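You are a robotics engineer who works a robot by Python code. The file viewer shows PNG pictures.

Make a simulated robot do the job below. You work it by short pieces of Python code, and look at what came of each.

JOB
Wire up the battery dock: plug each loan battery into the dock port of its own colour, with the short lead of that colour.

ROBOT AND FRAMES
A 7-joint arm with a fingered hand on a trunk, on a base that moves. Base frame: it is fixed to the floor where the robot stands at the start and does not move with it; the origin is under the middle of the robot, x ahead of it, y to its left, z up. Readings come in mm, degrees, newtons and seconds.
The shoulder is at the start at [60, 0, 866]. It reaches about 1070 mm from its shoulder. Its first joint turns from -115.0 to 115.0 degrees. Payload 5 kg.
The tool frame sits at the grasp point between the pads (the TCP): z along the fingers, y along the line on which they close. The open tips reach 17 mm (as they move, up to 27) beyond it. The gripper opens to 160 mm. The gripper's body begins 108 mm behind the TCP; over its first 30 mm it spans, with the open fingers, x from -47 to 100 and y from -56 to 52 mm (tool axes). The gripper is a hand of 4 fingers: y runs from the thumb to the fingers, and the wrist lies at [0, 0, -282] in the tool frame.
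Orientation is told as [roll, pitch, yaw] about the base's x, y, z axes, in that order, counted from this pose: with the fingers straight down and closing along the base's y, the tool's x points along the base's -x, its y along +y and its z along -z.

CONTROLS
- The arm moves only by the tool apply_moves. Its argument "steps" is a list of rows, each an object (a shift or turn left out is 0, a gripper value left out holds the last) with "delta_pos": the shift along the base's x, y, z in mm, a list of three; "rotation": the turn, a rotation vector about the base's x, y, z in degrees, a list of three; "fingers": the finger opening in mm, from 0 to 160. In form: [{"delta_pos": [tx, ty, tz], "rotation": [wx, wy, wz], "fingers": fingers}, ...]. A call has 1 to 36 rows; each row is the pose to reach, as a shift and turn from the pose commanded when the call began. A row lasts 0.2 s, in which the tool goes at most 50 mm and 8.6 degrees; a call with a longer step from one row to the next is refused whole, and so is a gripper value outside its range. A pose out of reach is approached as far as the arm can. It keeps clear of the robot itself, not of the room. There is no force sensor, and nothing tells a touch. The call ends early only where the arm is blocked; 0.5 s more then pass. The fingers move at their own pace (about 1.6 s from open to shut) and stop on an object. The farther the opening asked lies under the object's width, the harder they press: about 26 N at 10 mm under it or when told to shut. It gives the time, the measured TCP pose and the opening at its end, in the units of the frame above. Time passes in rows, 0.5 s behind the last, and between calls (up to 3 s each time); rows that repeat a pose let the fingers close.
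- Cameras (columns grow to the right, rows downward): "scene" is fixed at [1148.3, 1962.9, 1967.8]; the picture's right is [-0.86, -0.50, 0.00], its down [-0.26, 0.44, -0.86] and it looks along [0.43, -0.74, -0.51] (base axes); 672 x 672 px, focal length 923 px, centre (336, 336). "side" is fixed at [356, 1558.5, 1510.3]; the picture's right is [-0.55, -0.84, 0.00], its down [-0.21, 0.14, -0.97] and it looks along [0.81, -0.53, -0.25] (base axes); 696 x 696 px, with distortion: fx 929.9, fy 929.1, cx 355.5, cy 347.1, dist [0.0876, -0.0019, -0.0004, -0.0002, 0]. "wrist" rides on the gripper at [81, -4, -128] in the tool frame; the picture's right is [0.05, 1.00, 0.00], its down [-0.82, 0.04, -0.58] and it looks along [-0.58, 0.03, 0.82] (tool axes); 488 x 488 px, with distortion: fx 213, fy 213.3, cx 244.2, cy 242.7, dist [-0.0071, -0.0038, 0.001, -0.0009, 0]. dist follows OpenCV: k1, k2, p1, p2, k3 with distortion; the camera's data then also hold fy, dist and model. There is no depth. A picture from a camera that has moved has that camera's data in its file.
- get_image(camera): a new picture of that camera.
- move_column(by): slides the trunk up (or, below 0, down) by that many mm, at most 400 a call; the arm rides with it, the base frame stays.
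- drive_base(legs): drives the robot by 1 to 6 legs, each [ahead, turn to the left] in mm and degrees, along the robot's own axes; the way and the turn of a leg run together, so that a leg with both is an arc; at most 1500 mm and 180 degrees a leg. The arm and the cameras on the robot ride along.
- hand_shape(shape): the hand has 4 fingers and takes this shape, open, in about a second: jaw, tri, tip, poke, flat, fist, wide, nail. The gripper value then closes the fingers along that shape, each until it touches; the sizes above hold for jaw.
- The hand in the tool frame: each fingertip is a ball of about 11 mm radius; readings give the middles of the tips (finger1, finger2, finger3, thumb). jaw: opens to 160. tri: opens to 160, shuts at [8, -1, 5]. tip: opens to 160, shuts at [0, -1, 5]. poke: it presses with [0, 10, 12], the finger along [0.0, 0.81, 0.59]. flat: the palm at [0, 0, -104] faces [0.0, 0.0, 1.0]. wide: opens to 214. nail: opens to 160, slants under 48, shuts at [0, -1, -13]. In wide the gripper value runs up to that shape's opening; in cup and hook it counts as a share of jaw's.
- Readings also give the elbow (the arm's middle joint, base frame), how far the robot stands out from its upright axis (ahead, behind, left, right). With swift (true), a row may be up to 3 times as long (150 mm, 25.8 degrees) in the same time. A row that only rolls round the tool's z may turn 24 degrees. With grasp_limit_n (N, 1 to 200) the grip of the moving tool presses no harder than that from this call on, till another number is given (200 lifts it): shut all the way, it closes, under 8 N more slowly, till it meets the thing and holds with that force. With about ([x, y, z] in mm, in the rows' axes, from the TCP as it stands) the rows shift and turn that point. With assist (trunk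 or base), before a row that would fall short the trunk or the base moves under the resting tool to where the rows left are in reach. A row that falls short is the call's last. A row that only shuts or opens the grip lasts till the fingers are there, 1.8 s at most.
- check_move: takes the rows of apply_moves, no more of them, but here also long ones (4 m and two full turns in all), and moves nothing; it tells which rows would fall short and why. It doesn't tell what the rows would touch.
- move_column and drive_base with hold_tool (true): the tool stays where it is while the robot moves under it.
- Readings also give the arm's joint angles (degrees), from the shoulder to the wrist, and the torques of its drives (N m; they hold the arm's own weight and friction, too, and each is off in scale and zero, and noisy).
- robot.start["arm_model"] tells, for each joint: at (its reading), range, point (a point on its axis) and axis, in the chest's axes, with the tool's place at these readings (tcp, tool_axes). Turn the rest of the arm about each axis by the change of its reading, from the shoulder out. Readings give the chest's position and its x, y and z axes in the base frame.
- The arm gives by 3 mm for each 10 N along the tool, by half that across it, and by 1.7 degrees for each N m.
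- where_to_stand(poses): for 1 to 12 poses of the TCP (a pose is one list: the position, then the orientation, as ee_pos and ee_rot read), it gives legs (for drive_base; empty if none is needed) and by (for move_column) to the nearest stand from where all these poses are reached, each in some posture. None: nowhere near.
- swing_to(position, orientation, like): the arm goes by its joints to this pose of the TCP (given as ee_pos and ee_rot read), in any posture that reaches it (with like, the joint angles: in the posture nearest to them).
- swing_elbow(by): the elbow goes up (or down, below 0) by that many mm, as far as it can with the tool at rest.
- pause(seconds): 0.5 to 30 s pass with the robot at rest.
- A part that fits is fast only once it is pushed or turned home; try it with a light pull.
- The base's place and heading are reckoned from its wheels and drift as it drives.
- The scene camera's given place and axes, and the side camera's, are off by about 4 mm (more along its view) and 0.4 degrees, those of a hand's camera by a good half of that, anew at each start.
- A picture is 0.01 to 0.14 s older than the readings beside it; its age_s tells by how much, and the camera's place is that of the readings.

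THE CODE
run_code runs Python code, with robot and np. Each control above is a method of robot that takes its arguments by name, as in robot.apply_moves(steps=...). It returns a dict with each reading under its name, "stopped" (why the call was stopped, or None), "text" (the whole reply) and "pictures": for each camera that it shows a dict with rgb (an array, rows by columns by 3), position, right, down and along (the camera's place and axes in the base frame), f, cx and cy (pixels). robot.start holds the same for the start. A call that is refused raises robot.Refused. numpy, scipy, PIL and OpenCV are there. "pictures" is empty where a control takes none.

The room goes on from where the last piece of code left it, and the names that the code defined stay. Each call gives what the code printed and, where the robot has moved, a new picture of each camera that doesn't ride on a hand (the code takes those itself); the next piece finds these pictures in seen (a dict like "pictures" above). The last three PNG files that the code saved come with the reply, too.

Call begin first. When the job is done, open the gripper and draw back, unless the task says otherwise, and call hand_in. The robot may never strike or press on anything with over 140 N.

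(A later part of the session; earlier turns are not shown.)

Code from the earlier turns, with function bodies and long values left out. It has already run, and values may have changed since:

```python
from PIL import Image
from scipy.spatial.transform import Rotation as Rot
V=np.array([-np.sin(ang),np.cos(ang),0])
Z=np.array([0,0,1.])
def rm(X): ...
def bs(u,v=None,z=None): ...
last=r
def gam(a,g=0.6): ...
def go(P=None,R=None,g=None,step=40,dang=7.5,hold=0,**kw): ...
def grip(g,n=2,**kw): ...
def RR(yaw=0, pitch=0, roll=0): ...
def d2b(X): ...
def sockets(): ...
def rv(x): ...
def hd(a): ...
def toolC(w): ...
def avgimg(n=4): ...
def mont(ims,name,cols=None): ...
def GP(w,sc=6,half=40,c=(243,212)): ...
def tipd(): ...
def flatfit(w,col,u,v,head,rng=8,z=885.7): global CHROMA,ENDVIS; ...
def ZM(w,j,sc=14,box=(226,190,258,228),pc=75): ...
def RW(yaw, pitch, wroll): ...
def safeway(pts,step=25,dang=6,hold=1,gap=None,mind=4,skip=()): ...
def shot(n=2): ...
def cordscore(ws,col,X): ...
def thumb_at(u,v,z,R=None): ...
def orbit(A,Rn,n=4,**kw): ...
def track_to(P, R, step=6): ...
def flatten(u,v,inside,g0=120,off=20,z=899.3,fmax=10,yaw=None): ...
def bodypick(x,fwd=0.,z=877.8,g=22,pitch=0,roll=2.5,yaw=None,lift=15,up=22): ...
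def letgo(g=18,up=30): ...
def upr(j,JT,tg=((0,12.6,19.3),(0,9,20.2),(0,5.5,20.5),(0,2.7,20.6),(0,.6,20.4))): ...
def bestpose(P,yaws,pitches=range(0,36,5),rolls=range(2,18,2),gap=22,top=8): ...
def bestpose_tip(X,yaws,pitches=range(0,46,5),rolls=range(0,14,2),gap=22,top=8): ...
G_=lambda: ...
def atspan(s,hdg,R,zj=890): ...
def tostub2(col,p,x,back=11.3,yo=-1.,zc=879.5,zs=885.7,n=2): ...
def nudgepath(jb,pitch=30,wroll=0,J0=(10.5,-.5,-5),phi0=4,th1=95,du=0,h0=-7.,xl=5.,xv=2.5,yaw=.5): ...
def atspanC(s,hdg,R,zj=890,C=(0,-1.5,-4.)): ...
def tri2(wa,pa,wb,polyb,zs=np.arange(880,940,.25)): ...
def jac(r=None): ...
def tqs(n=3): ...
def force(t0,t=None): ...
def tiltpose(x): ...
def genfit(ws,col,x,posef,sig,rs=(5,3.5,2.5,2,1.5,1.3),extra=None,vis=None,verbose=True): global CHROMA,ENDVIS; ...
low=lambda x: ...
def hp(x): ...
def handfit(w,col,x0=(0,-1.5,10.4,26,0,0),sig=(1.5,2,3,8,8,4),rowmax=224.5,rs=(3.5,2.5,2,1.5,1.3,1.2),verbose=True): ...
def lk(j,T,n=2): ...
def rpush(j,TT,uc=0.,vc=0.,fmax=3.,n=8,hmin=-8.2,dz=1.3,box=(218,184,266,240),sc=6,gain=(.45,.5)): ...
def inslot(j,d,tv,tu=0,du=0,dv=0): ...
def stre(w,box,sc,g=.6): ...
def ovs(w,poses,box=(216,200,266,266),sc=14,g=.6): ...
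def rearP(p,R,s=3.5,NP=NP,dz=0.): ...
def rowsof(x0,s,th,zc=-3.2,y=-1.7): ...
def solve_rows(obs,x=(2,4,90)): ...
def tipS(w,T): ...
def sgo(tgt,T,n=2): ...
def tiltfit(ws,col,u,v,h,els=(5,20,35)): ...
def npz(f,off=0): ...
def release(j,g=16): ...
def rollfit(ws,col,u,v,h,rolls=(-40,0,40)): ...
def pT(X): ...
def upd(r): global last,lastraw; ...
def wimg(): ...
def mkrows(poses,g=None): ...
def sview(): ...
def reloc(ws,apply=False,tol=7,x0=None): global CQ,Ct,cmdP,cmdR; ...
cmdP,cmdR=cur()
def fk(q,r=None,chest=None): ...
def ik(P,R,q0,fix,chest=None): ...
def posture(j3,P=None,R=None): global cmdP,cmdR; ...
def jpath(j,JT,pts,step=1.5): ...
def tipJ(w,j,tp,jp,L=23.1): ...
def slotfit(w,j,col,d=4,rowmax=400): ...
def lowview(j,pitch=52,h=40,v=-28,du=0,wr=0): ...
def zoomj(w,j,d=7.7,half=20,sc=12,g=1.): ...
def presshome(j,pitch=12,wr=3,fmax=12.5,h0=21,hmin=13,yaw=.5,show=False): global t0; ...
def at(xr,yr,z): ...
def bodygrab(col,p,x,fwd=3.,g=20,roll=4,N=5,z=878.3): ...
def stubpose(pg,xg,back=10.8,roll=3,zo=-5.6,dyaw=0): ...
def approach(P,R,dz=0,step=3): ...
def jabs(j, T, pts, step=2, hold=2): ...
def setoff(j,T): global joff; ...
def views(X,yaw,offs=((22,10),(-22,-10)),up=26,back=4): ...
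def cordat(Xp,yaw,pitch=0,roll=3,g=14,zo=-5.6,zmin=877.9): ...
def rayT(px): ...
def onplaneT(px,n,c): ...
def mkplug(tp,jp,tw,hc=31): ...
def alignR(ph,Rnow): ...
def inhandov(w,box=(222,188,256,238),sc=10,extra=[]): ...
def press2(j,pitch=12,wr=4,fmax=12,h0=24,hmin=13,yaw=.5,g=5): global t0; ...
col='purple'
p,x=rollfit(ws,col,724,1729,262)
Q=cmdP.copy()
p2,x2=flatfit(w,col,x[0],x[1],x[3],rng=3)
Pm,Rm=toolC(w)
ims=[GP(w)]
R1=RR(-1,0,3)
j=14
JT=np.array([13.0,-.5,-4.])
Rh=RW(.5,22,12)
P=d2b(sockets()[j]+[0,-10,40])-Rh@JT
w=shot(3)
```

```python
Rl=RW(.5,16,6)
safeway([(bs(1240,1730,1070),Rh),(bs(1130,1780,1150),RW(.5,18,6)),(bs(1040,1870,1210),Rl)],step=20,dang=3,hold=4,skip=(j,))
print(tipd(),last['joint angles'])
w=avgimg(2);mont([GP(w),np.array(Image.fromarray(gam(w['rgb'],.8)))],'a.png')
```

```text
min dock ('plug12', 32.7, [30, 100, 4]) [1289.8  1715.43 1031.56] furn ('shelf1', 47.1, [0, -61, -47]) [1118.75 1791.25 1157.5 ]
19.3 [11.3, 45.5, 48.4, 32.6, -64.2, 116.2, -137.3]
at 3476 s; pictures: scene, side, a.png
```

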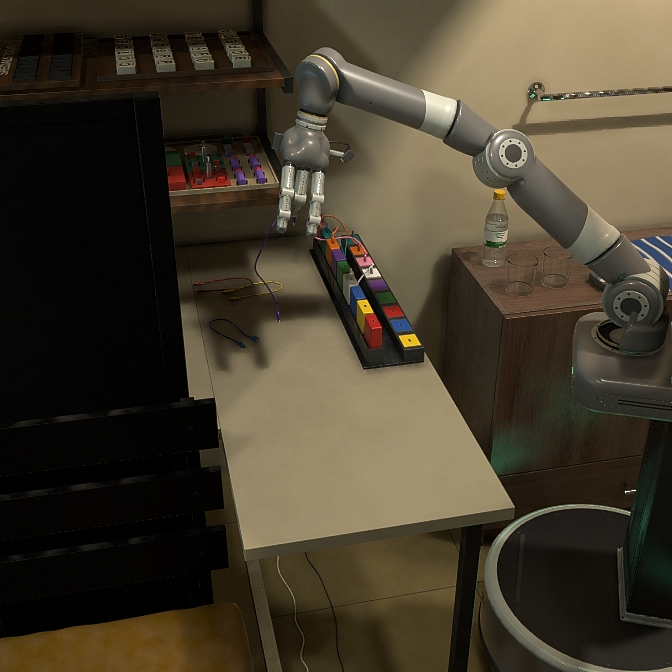

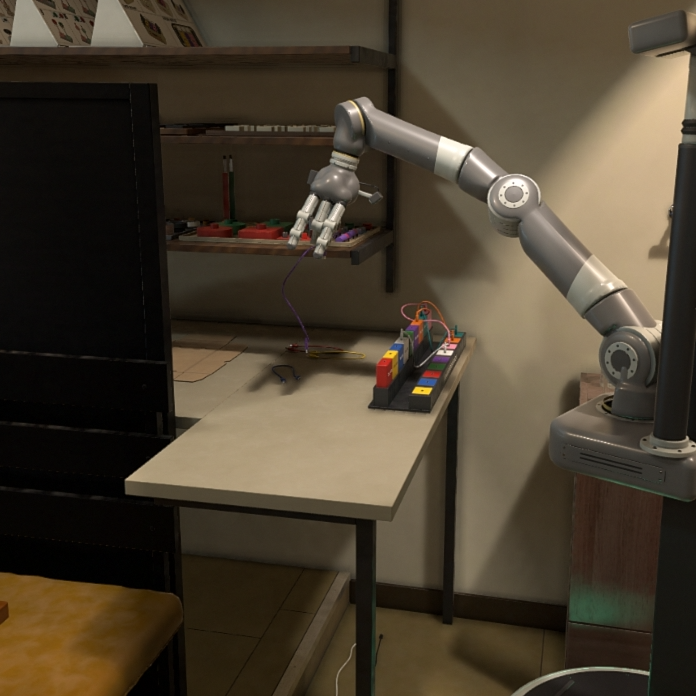

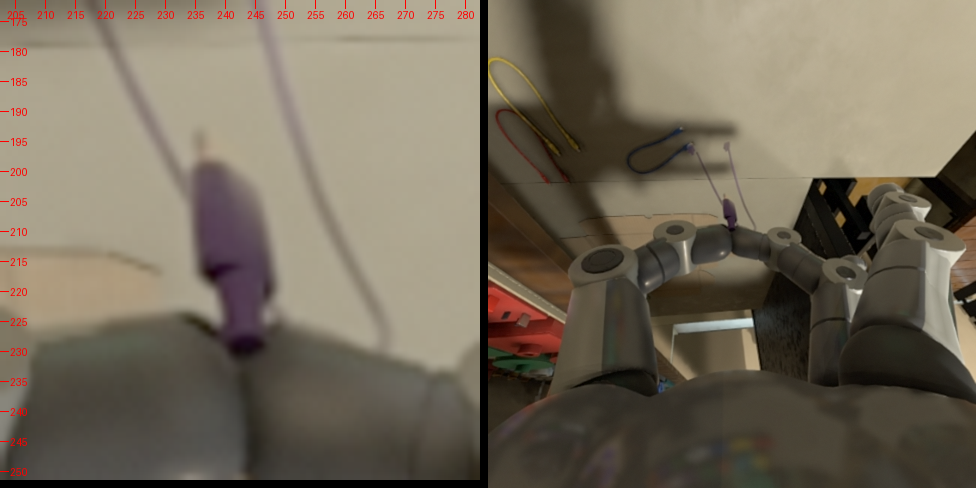

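```python
def layarc(T0,hdg,r=258,phis=(0,15,30,45,60,70),R0_=None,R1_=None):
    pts=[]
    for i,ph in enumerate(phis):
        Pq=bs(T0[0],T0[1],884)+hd(hdg)*r*np.sin(np.radians(ph))+Z*r*np.cos(np.radians(ph))
        f=i/(len(phis)-1);Rq=R0_@rv((Rot.from_matrix(R0_.T@R1_)).as_rotvec(degrees=True)*f)
        pts.append((Pq,Rq))
    return pts
pts=[(bs(1000,1890,1195),Rl)]+layarc((1000,1890),-31,R0_=Rl,R1_=RW(.5,22,10))
print([rm(q[0]).round(0) for q in pts])
safeway(pts,step=14,dang=3,hold=3,skip=(j,))
w=avgimg(2);mont([GP(w),np.array(Image.fromarray(gam(w['rgb'],.8)))],'a.png');print(tipd())
```

```text
[array([1000., 1890., 1195.]), array([1000., 1890., 1142.]), array([1057., 1856., 1133.]), array([1111., 1824., 1107.]), array([1156., 1796., 1066.]), array([1192., 1775., 1013.]), array([1208., 1765.,  972.])]
min dock ('bats', 0.2, [30, 92, -11]) [1207.81 1765.13  972.24] furn ('shelf1', 22.3, [-20, -26, -125]) [1156.38 1796.04 1066.43]
Traceback (most recent call last):
  File "code527", line 10, in <module>
    safeway(pts,step=14,dang=3,hold=3,skip=(j,))
    ~~~~~~~^^^^^^^^^^^^^^^^^^^^^^^^^^^^^^^^^^^^^
  File "code237", line 8, in safeway
    if ds[i][1]<mind or df[k][1]<8: raise RuntimeError('not clear')
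                                    ^^^^^^^^^^^^^^^^^^^^^^^^^^^^^^^
RuntimeError: not clear
at 3476 s; pictures: none, as the robot has not moved
```

```python
pts=[(bs(990,1895,1195),Rl)]+layarc((990,1895),-26,R0_=Rl,R1_=RW(.5,22,10))
safeway(pts,step=14,dang=3,hold=3,skip=(j,))
w=avgimg(2);mont([GP(w),np.array(Image.fromarray(gam(w['rgb'],.8)))],'a.png');print(tipd())
```

```text
min dock ('bats', 22.0, [30, 84, -26]) [1207.9  1788.72  972.24] furn ('shelf1', 6.9, [-20, -26, -125]) [1168.71 1807.84 1045.06]
Traceback (most recent call last):
  File "code528", line 2, in <module>
    safeway(pts,step=14,dang=3,hold=3,skip=(j,))
    ~~~~~~~^^^^^^^^^^^^^^^^^^^^^^^^^^^^^^^^^^^^^
  File "code237", line 8, in safeway
    if ds[i][1]<mind or df[k][1]<8: raise RuntimeError('not clear')
                                    ^^^^^^^^^^^^^^^^^^^^^^^^^^^^^^^
RuntimeError: not clear
at 3476 s; pictures: none, as the robot has not moved
```

```python
Rl2=RW(.5,20,4)
pts=[(bs(985,1885,1195),Rl2)]+layarc((985,1885),-26,R0_=Rl2,R1_=RW(.5,22,5))
safeway(pts,step=14,dang=3,hold=3,skip=(j,))
w=avgimg(2);mont([GP(w),np.array(Image.fromarray(gam(w['rgb'],.8)))],'a.png');print(tipd())
```

```text
min dock ('bats', 9.7, [30, 84, -26]) [1202.9  1778.72  972.24] furn ('shelf1', 24.3, [-20, -26, -125]) [1163.71 1797.84 1045.06]
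19.3
at 3487 s; pictures: scene, side, a.png
```

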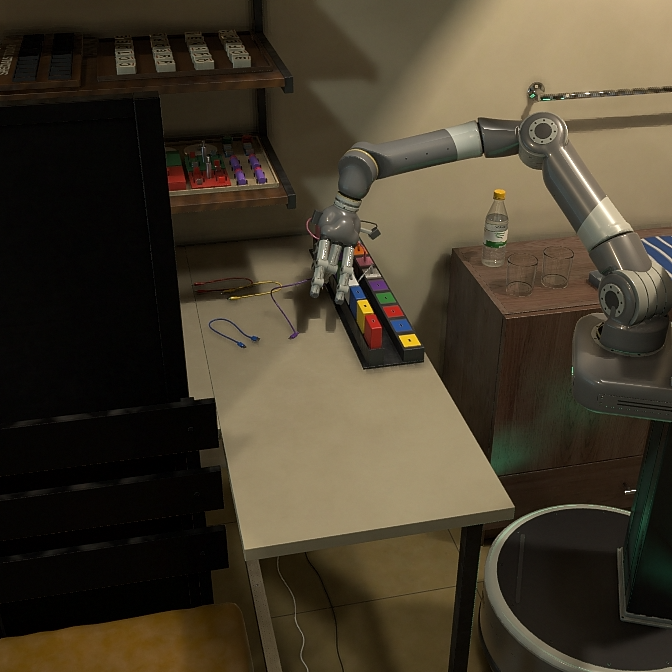

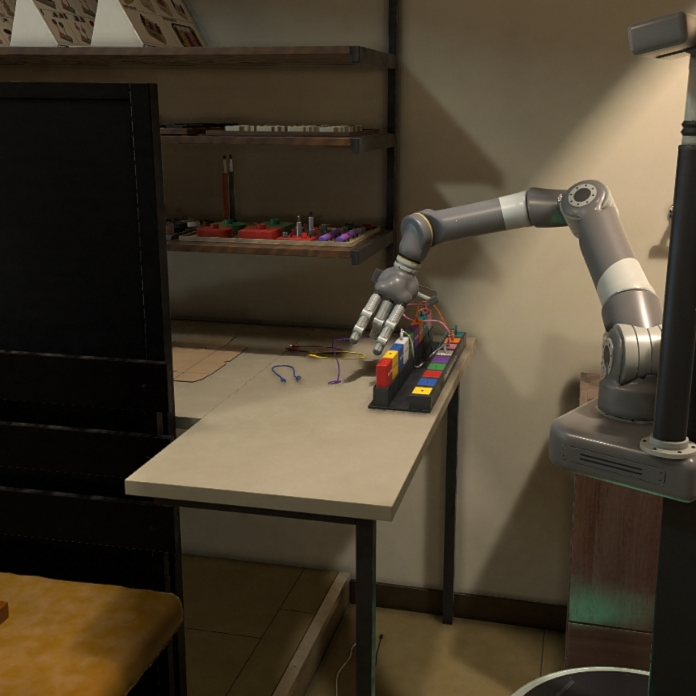

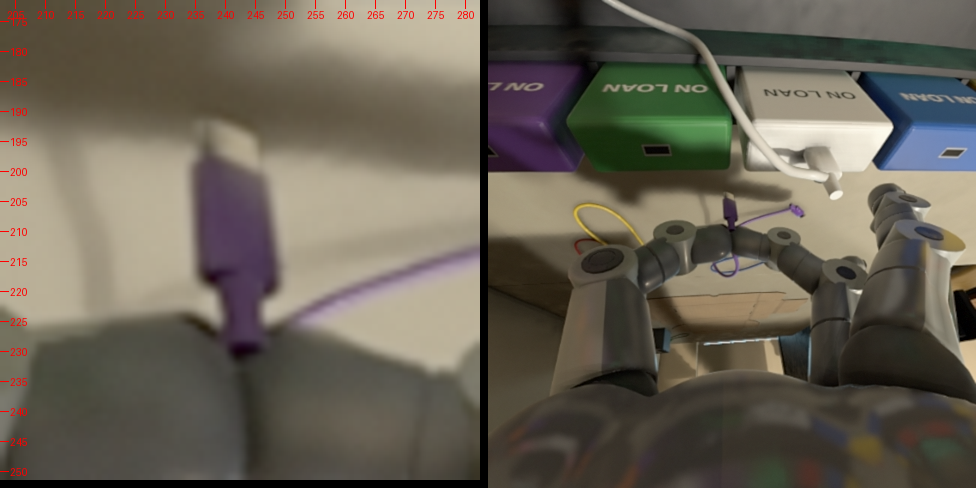

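```python
P=d2b(sockets()[j]+[0,-12,36])-Rh@JT
safeway([(bs(1215,1775,1005),RW(.5,22,9)),(bs(1250,1745,1022),Rh),(P,Rh)],step=10,dang=3,hold=2,skip=(j,))
setoff(j,JT);ims=[]
for q in [[(0,-22,30),(0,-22,17)]]:
    w,t_=jabs(j,JT,q);print(t_,tipd());ims.append(GP(w))
mont(ims+[np.array(Image.fromarray(gam(w['rgb'],.8)))],'a.png')
```

```text
min dock ('bats', 12.5, [30, 92, -11]) [1205.93 1777.79  980.43] furn ('shelf1', 30.6, [-52, 0, -137]) [1208.95 1776.86  988.62]
joff [1.25 0.32 0.16] [ -1.25 -12.31  35.91]
[  0.89 -21.48  17.37] 19.3
at 3495 s; pictures: scene, side, a.png
```

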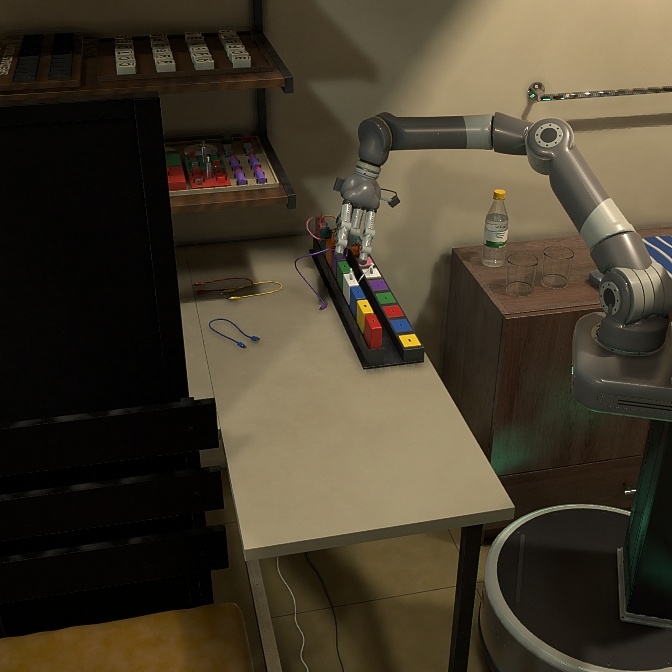

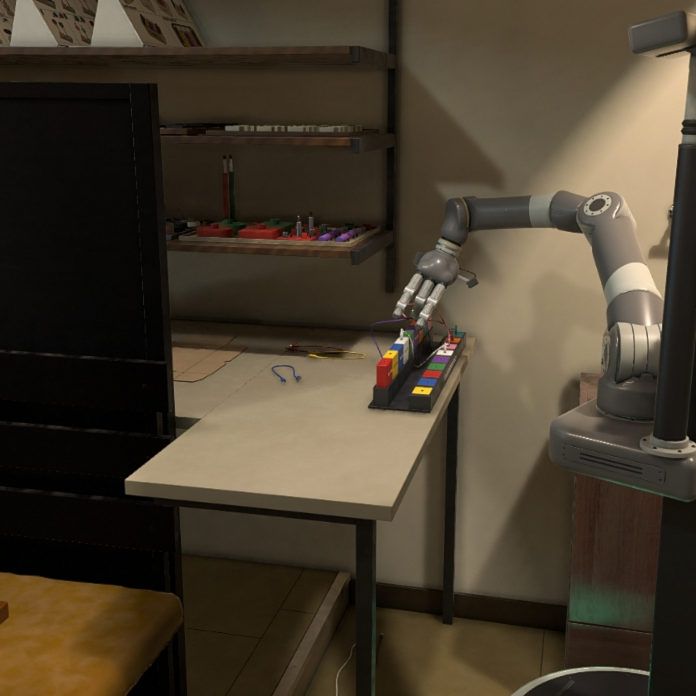

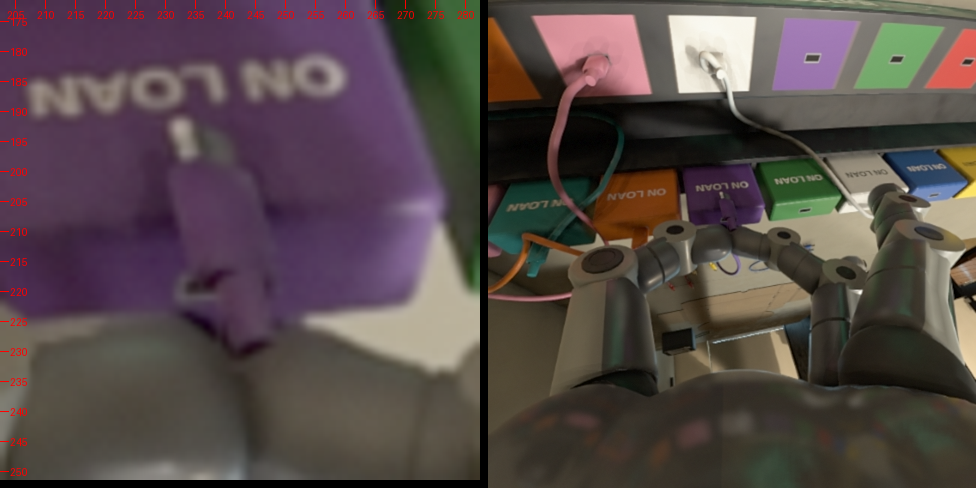

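```python
t0=tqs(2);ims=[]
for q in [[(0,-12,16.5)],[(0,-6,17)],[(0,2,19.5)]]:
    w,t_=jabs(j,JT,q);print(t_,tipd(),force(t0));ims.append(ZM(w,j,9,(222,180,266,236)))
mont(ims,'a.png')
```

```text
[  0.75 -12.02  16.22] 19.3 [ 0.13 -0.02  0.45]
[ 0.56 -5.3  17.03] 19.3 [ 0.02  0.24 -0.01]
[-0.17  2.79 20.27] 19.3 [-0.13 -0.63  0.88]
at 3500 s; pictures: scene, side, a.png
```

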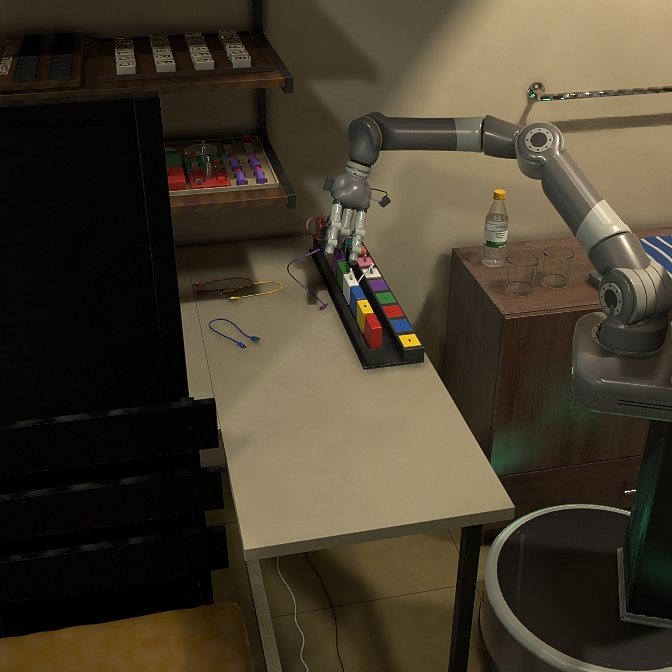

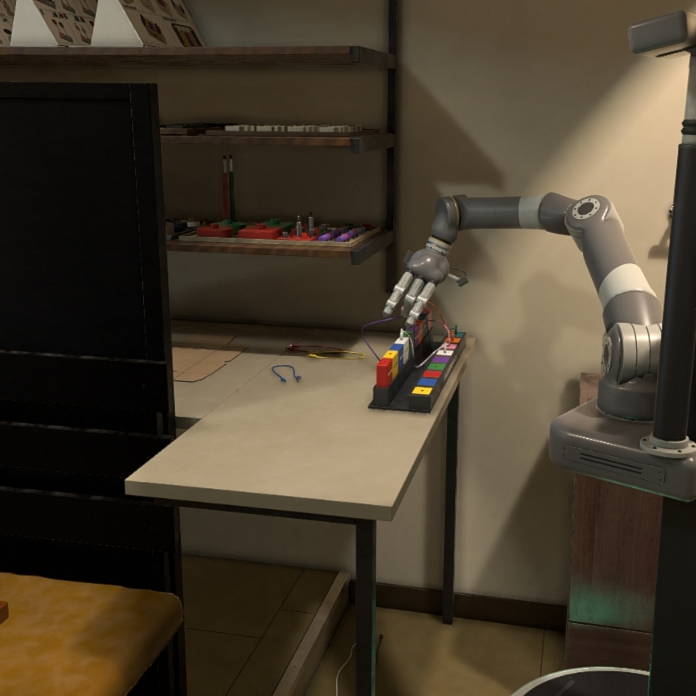

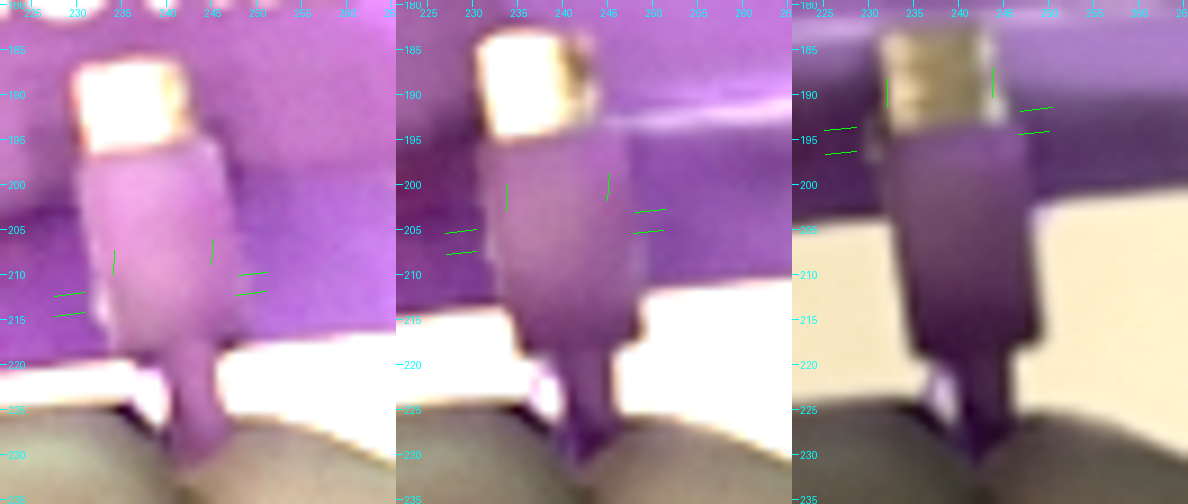

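```python
ims=[]
for q in [[(0,6,20.4)],[(0,8.4,20.8)],[(0,9.6,20.8)]]:
    w,t_=jabs(j,JT,q);print(t_,tipd(),force(t0));ims.append(ZM(w,j,10,(222,172,266,230),pc=85))
mont(ims,'a.png')
```

```text
[-0.27  5.88 20.05] 19.3 [-0.07  0.05 -0.09]
[ 0.17  8.44 20.47] 19.3 [ 0.01 -0.1   0.48]
[ 0.45  9.61 20.25] 19.3 [ 0.08 -0.23  0.46]
at 3503 s; pictures: scene, side, a.png
```

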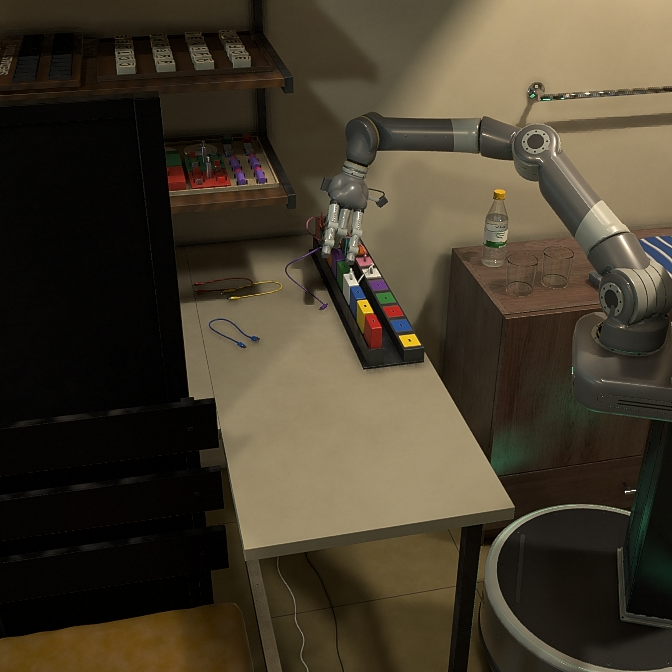

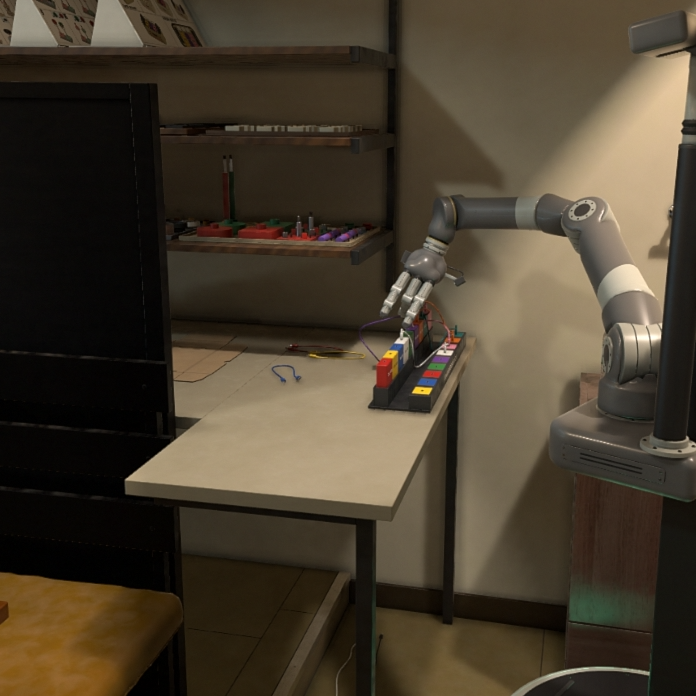

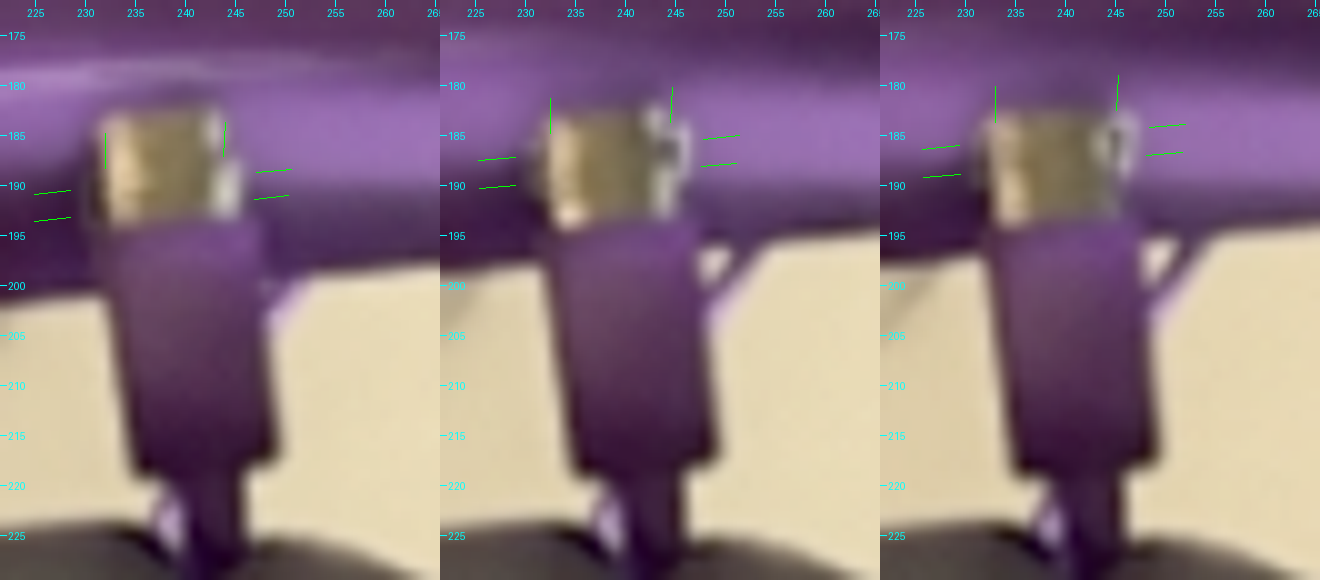

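```python
ims=[]
for q in [[(-.8,10.2,21.2)],[(-.8,11.2,21.2)]]:
    w,t_=jabs(j,JT,q);print(t_,tipd(),force(t0));ims.append(ZM(w,j,10,(222,172,266,230),pc=85))
mont(ims,'a.png')
```

```text
[-0.54 10.02 21.22] 19.3 [-0.1  -1.37  0.3 ]
[ 0.08 11.63 20.83] 19.3 [0.17 0.06 0.17]
at 3504 s; pictures: scene, side, a.png
```

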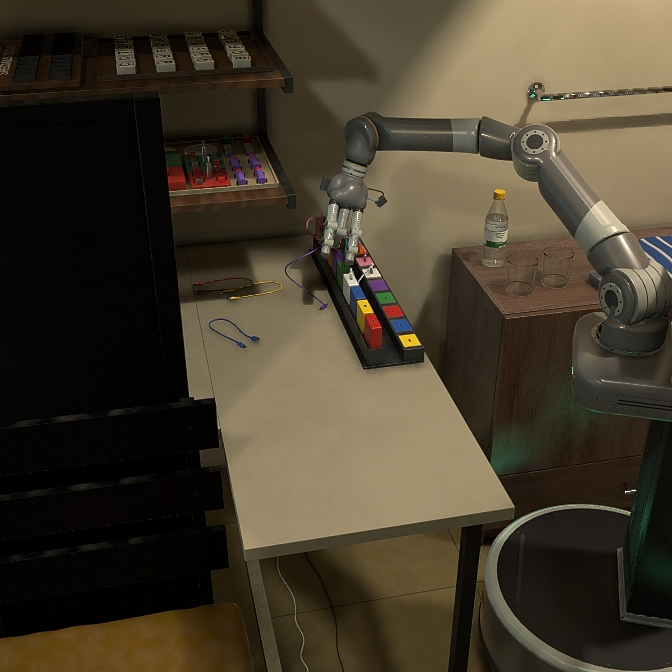

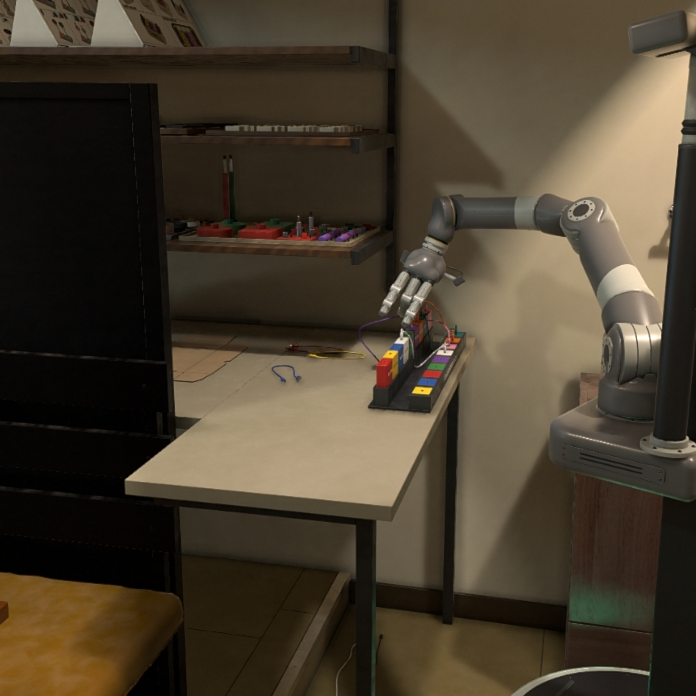

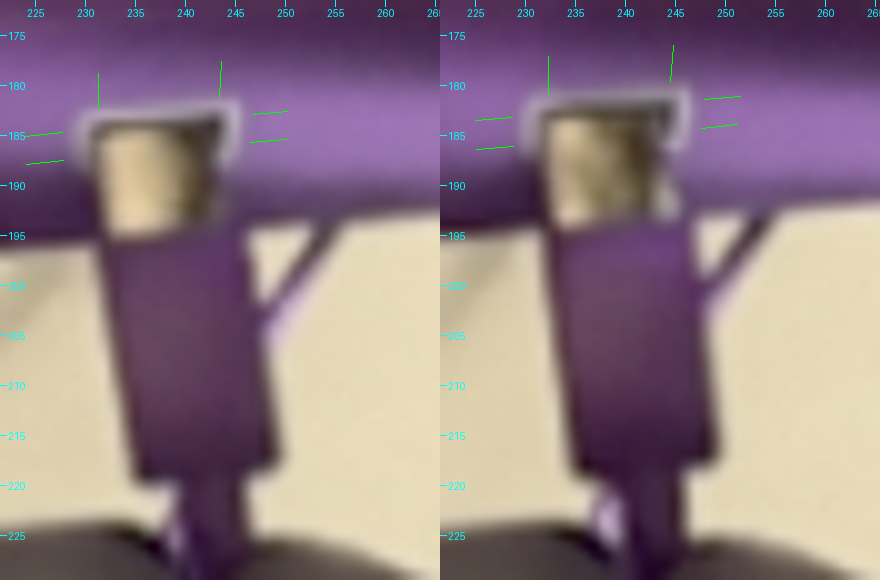

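```python
ims=[]
for q in [[(-.9,9,20.7)],[(-.7,6,21)],[(-.5,3.2,21.2)],[(-.3,.6,21.1)]]:
    w,t_=jabs(j,JT,q);print(t_,tipd(),force(t0));ims.append(ZM(w,j,10,(222,176,266,234),pc=85))
mont(ims,'a.png')
```

```text
[ 0.    9.08 21.34] 19.3 [ 0.13 -1.1  -0.53]
[ 0.46  6.54 21.16] 19.3 [-0.05 -1.35 -0.7 ]
[-0.3   3.63 21.29] 19.3 [ 0.29 -1.19 -0.39]
[ 0.44  0.21 21.64] 19.3 [-0.05 -1.01 -0.46]
at 3508 s; pictures: scene, side, a.png
```

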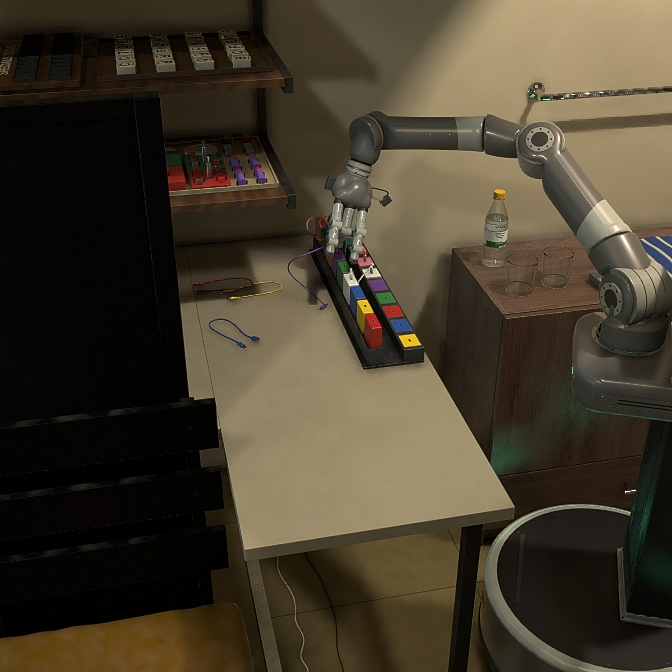

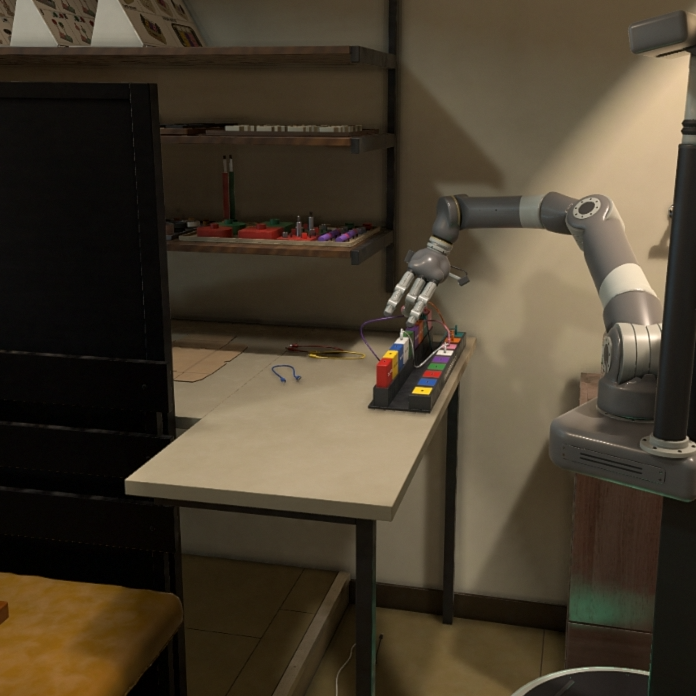

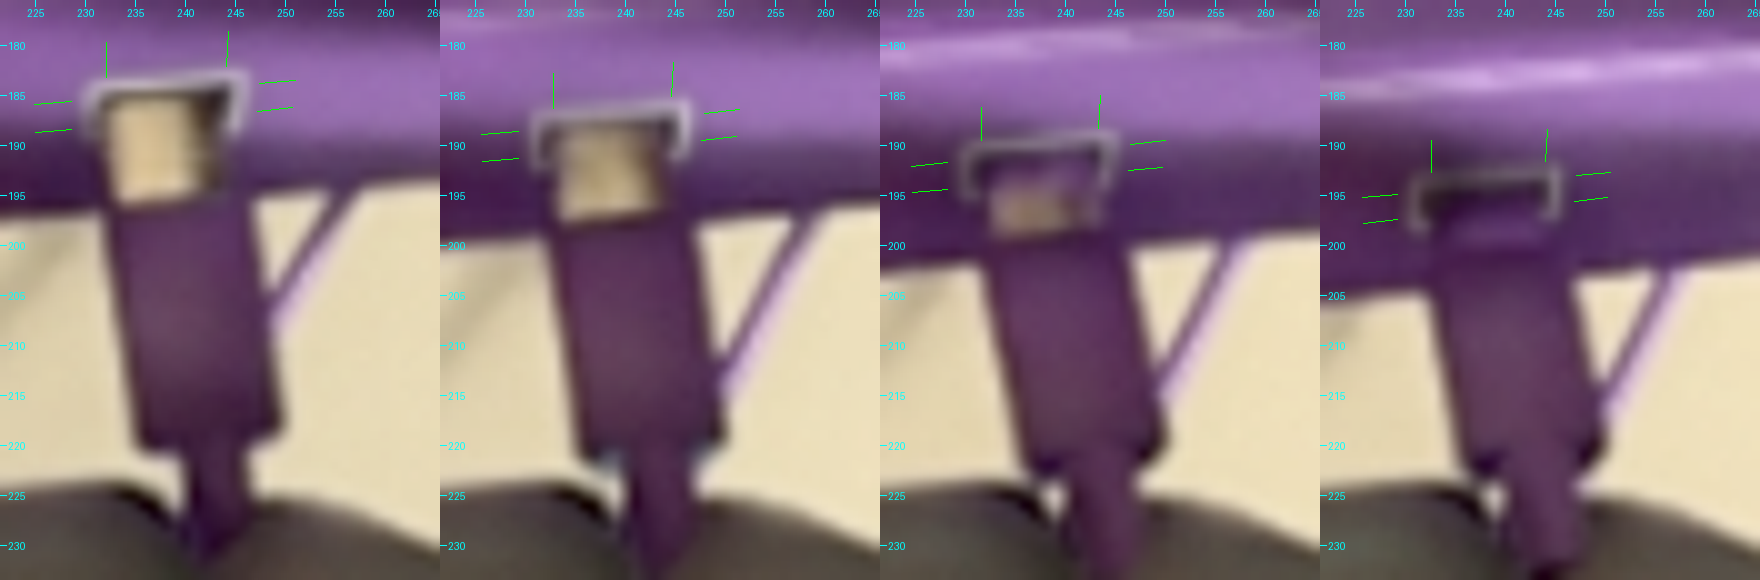

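```python
ims=rpush(j,JT,.6,.4,fmax=11,hmin=7.5,n=14,box=(222,184,266,246),sc=6)
mont(ims,'a.png',7)
```

```text
[ 0.49  0.17 20.56] [-0.05 -0.94 -1.03] 19.3
[ 0.59  0.57 19.07] [ 0.04 -0.97 -1.44] 19.3
[ 0.51  0.56 18.75] [ 0.42 -0.85 -1.54] 20.0
[ 0.37  0.46 17.74] [ 0.4  -1.3  -2.04] 20.0
[-0.04  0.11 17.15] [ 0.62 -0.49 -3.4 ] 20.0
[-0.4   0.91 16.33] [ 1.43 -0.81 -4.35] 19.3
[-0.1   0.48 15.57] [ 1.85 -0.63 -6.36] 17.0
[ 1.52  0.88 15.06] [ 1.64 -1.34 -7.12] 18.2
[ 1.26  0.4  13.25] [ 1.61 -0.84 -8.  ] 18.2
[ 0.38 -0.67 11.27] [ 1.84 -1.6  -6.98] 18.2
[ 0.41  0.66 10.7 ] [ 2.   -1.15 -7.67] 18.2
[ 0.46  0.31 10.44] [ 2.25 -1.53 -8.44] 18.2
[0.25 0.38 9.5 ] [ 2.21 -1.63 -8.63] 18.2
[0.6  0.85 8.96] [ 2.24 -1.11 -9.74] 18.4
at 3518 s; pictures: scene, side, a.png
```

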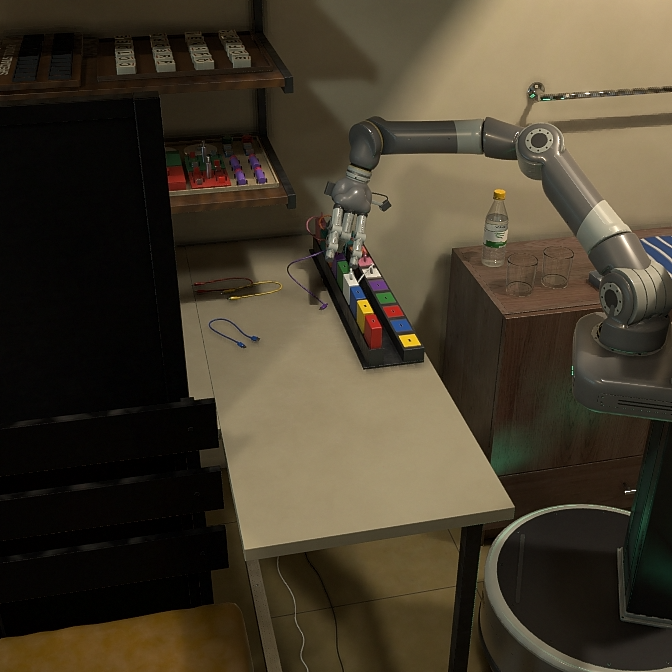

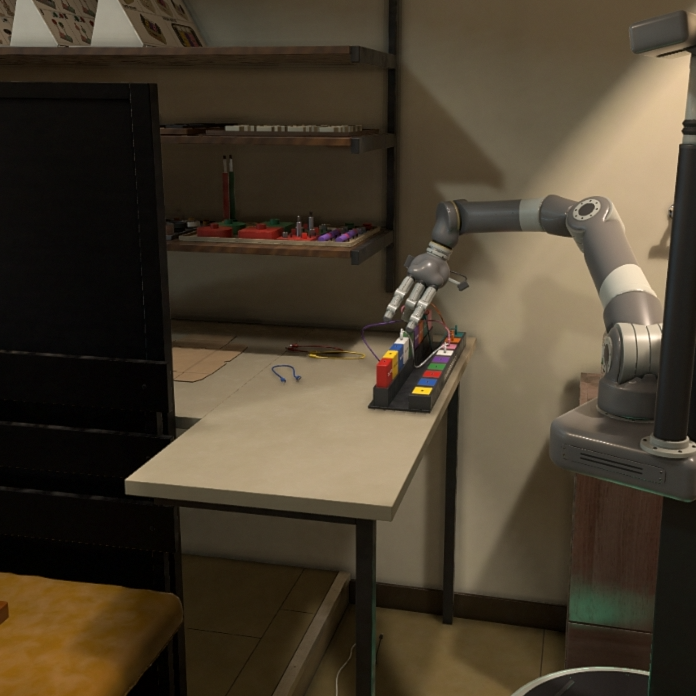

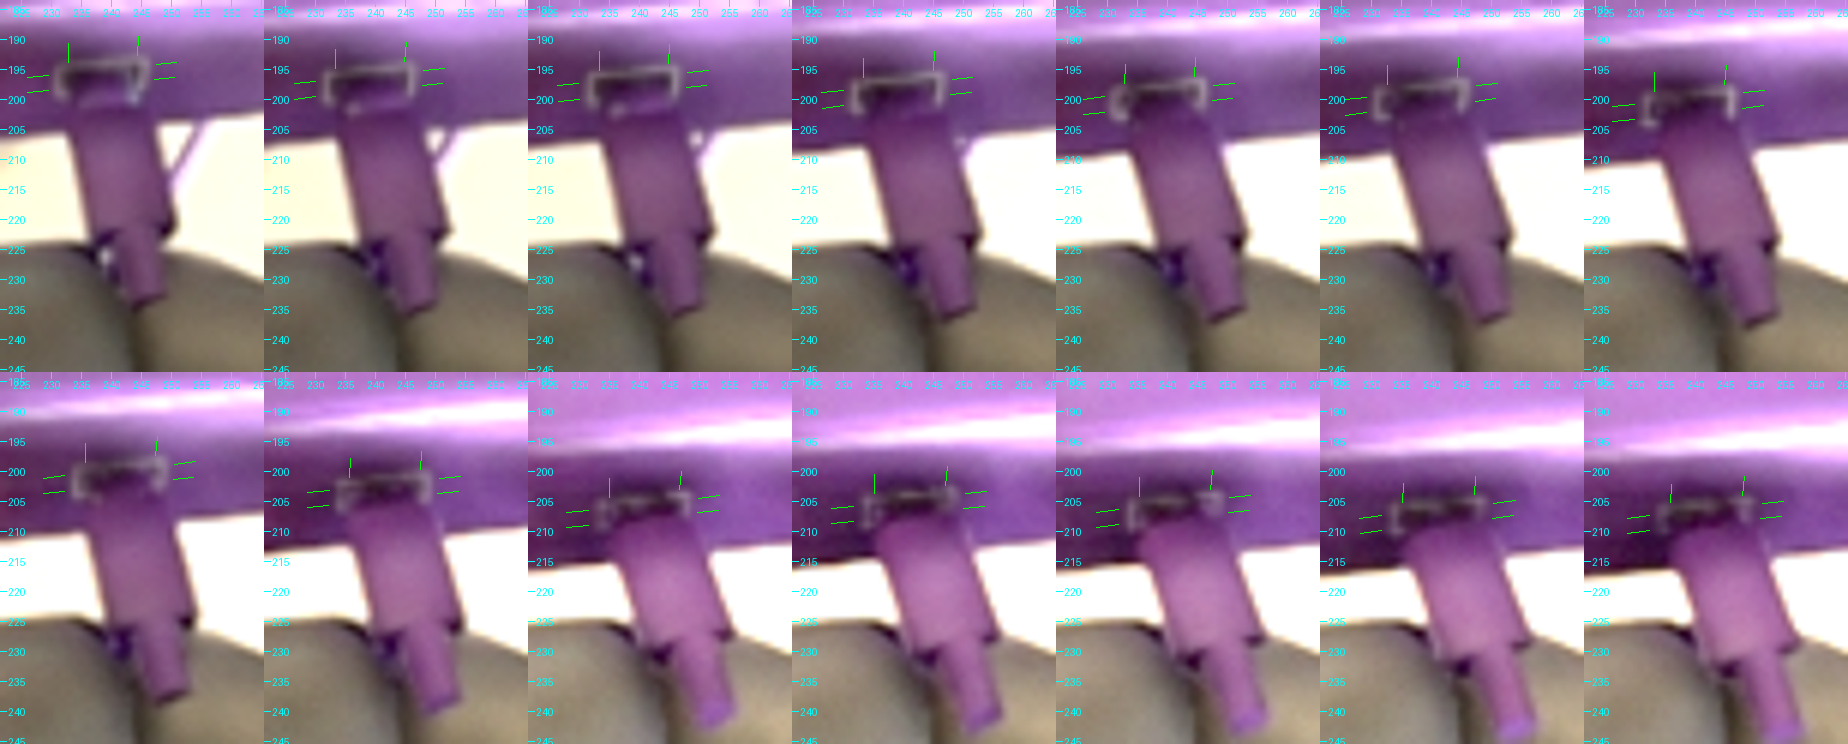

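```python
im=release(j)
w=shot(4);mont([im]+zoomj(w,j,d=4.2),'a.png')
```

```text
left [ 0.78  0.24 -1.34]
at 3524 s; pictures: scene, side, a.png
```

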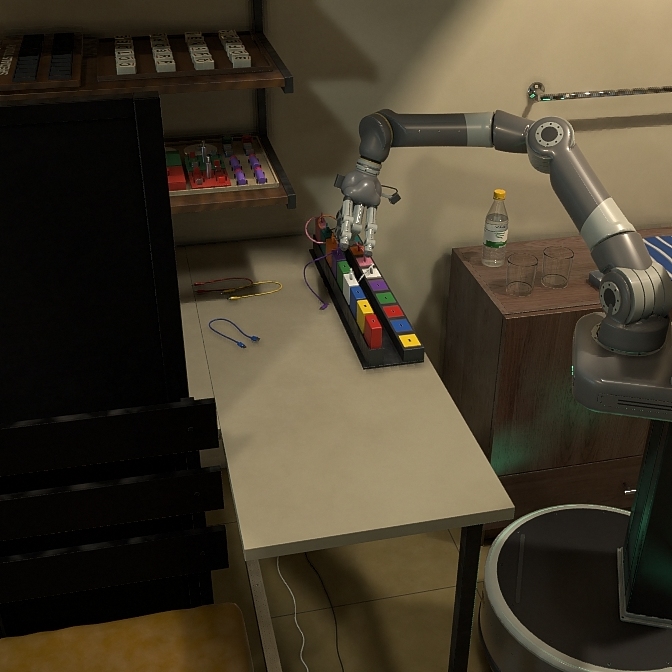

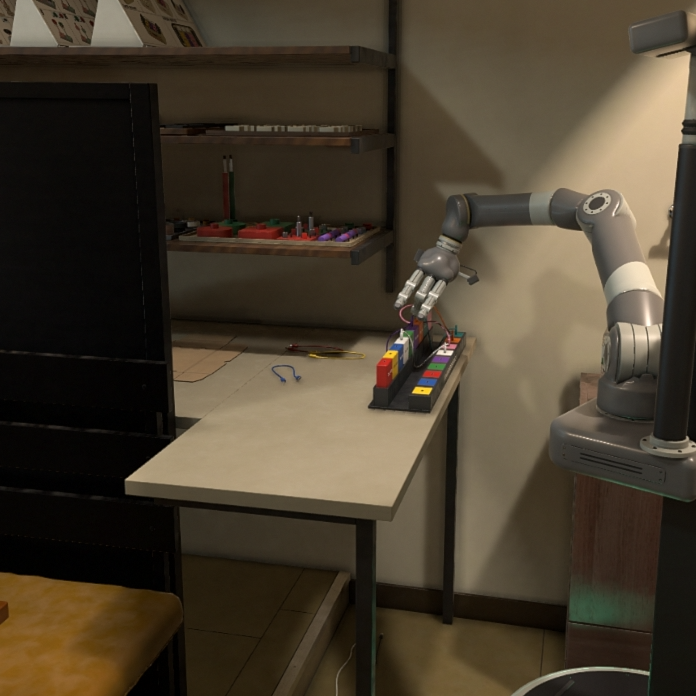

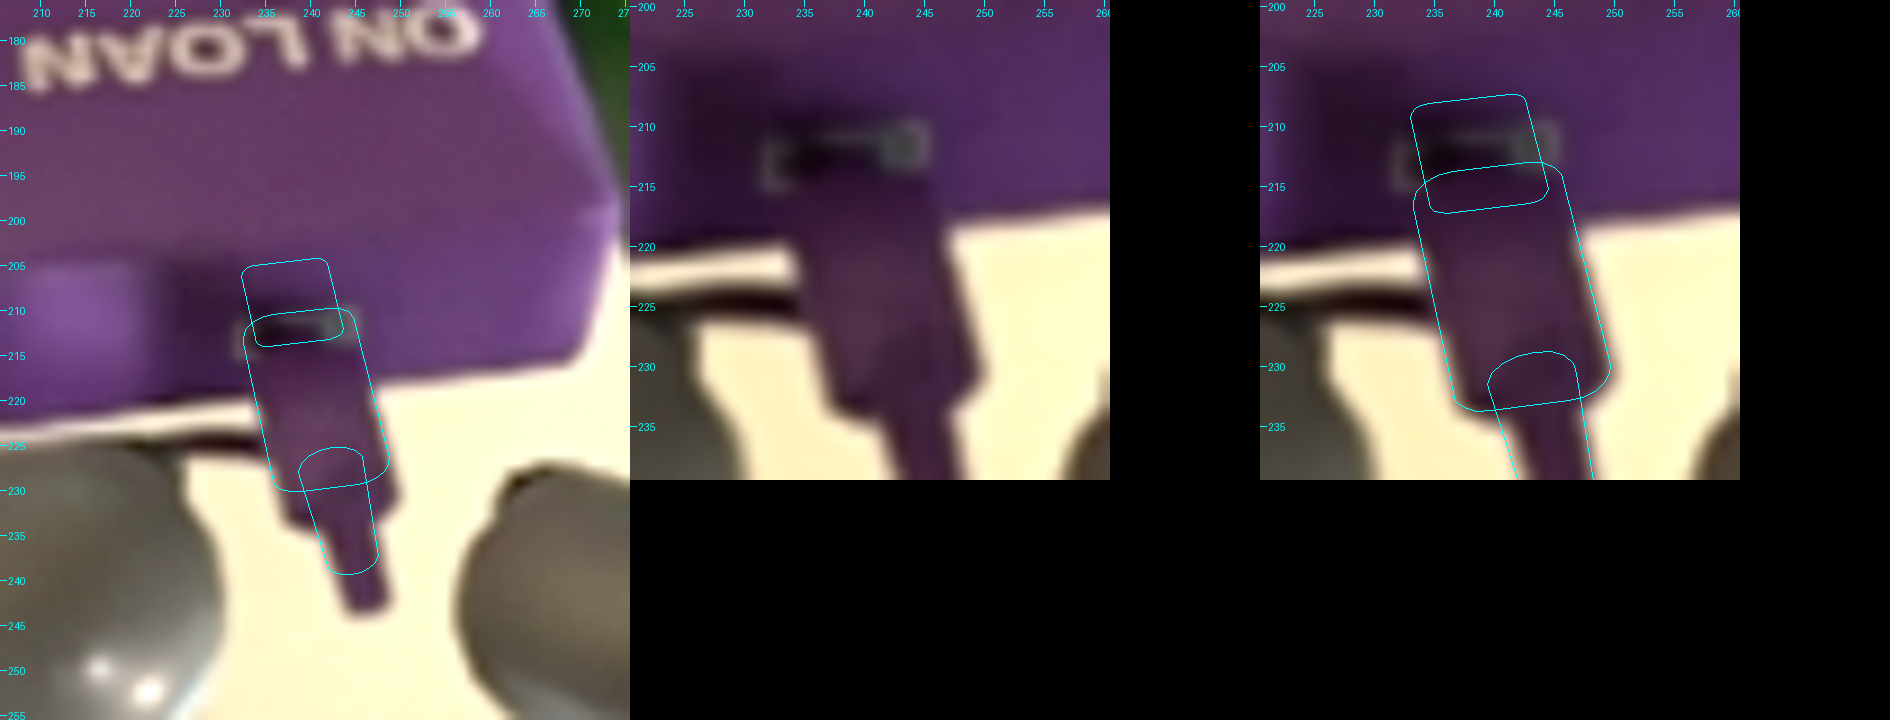

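```python
ims=press2(j,wr=5,h0=25)
mont(ims,'a.png',7)
```

```text
min dock ('plug15', 12.1, [0, -40, -13]) [1303.58 1701.47 1009.32] furn ('shelf1', 72.7, [-52, 0, -137]) [1301.05 1708.9  1017.68]
tipd 28.3
[ 0.1   0.08 24.98]
[ 0.65 -0.02 23.52] [-0.42  0.29 -0.02] 28.3
[-0.65 -0.78 22.7 ] [-0.23  0.43  0.27] 28.3
[-0.45  0.46 21.54] [ 0.07  0.39 -0.23] 28.3
[ 0.67  0.22 19.88] [-0.06  0.53  0.48] 28.3
[ 0.5   0.46 18.88] [ 0.06  0.72 -0.62] 28.3
[-0.58 -0.47 18.07] [-0.23 -0.17 -0.72] 28.3
[-0.83 -0.39 17.34] [ 0.58  0.45 -2.64] 27.5
[-0.62 -0.44 17.01] [ 1.49 -0.17 -3.52] 28.7
[-0.15  0.1  16.73] [ 1.87  0.75 -4.87] 28.7
[-0.51  0.61 16.12] [ 2.76  0.53 -6.61] 29.6
[-0.77  0.21 15.65] [ 3.18  0.48 -7.1 ] 29.0
[ 1.53 -0.19 10.23] [-0.15  0.34 -1.21] 28.9
at 3538 s; pictures: scene, side, a.png
```

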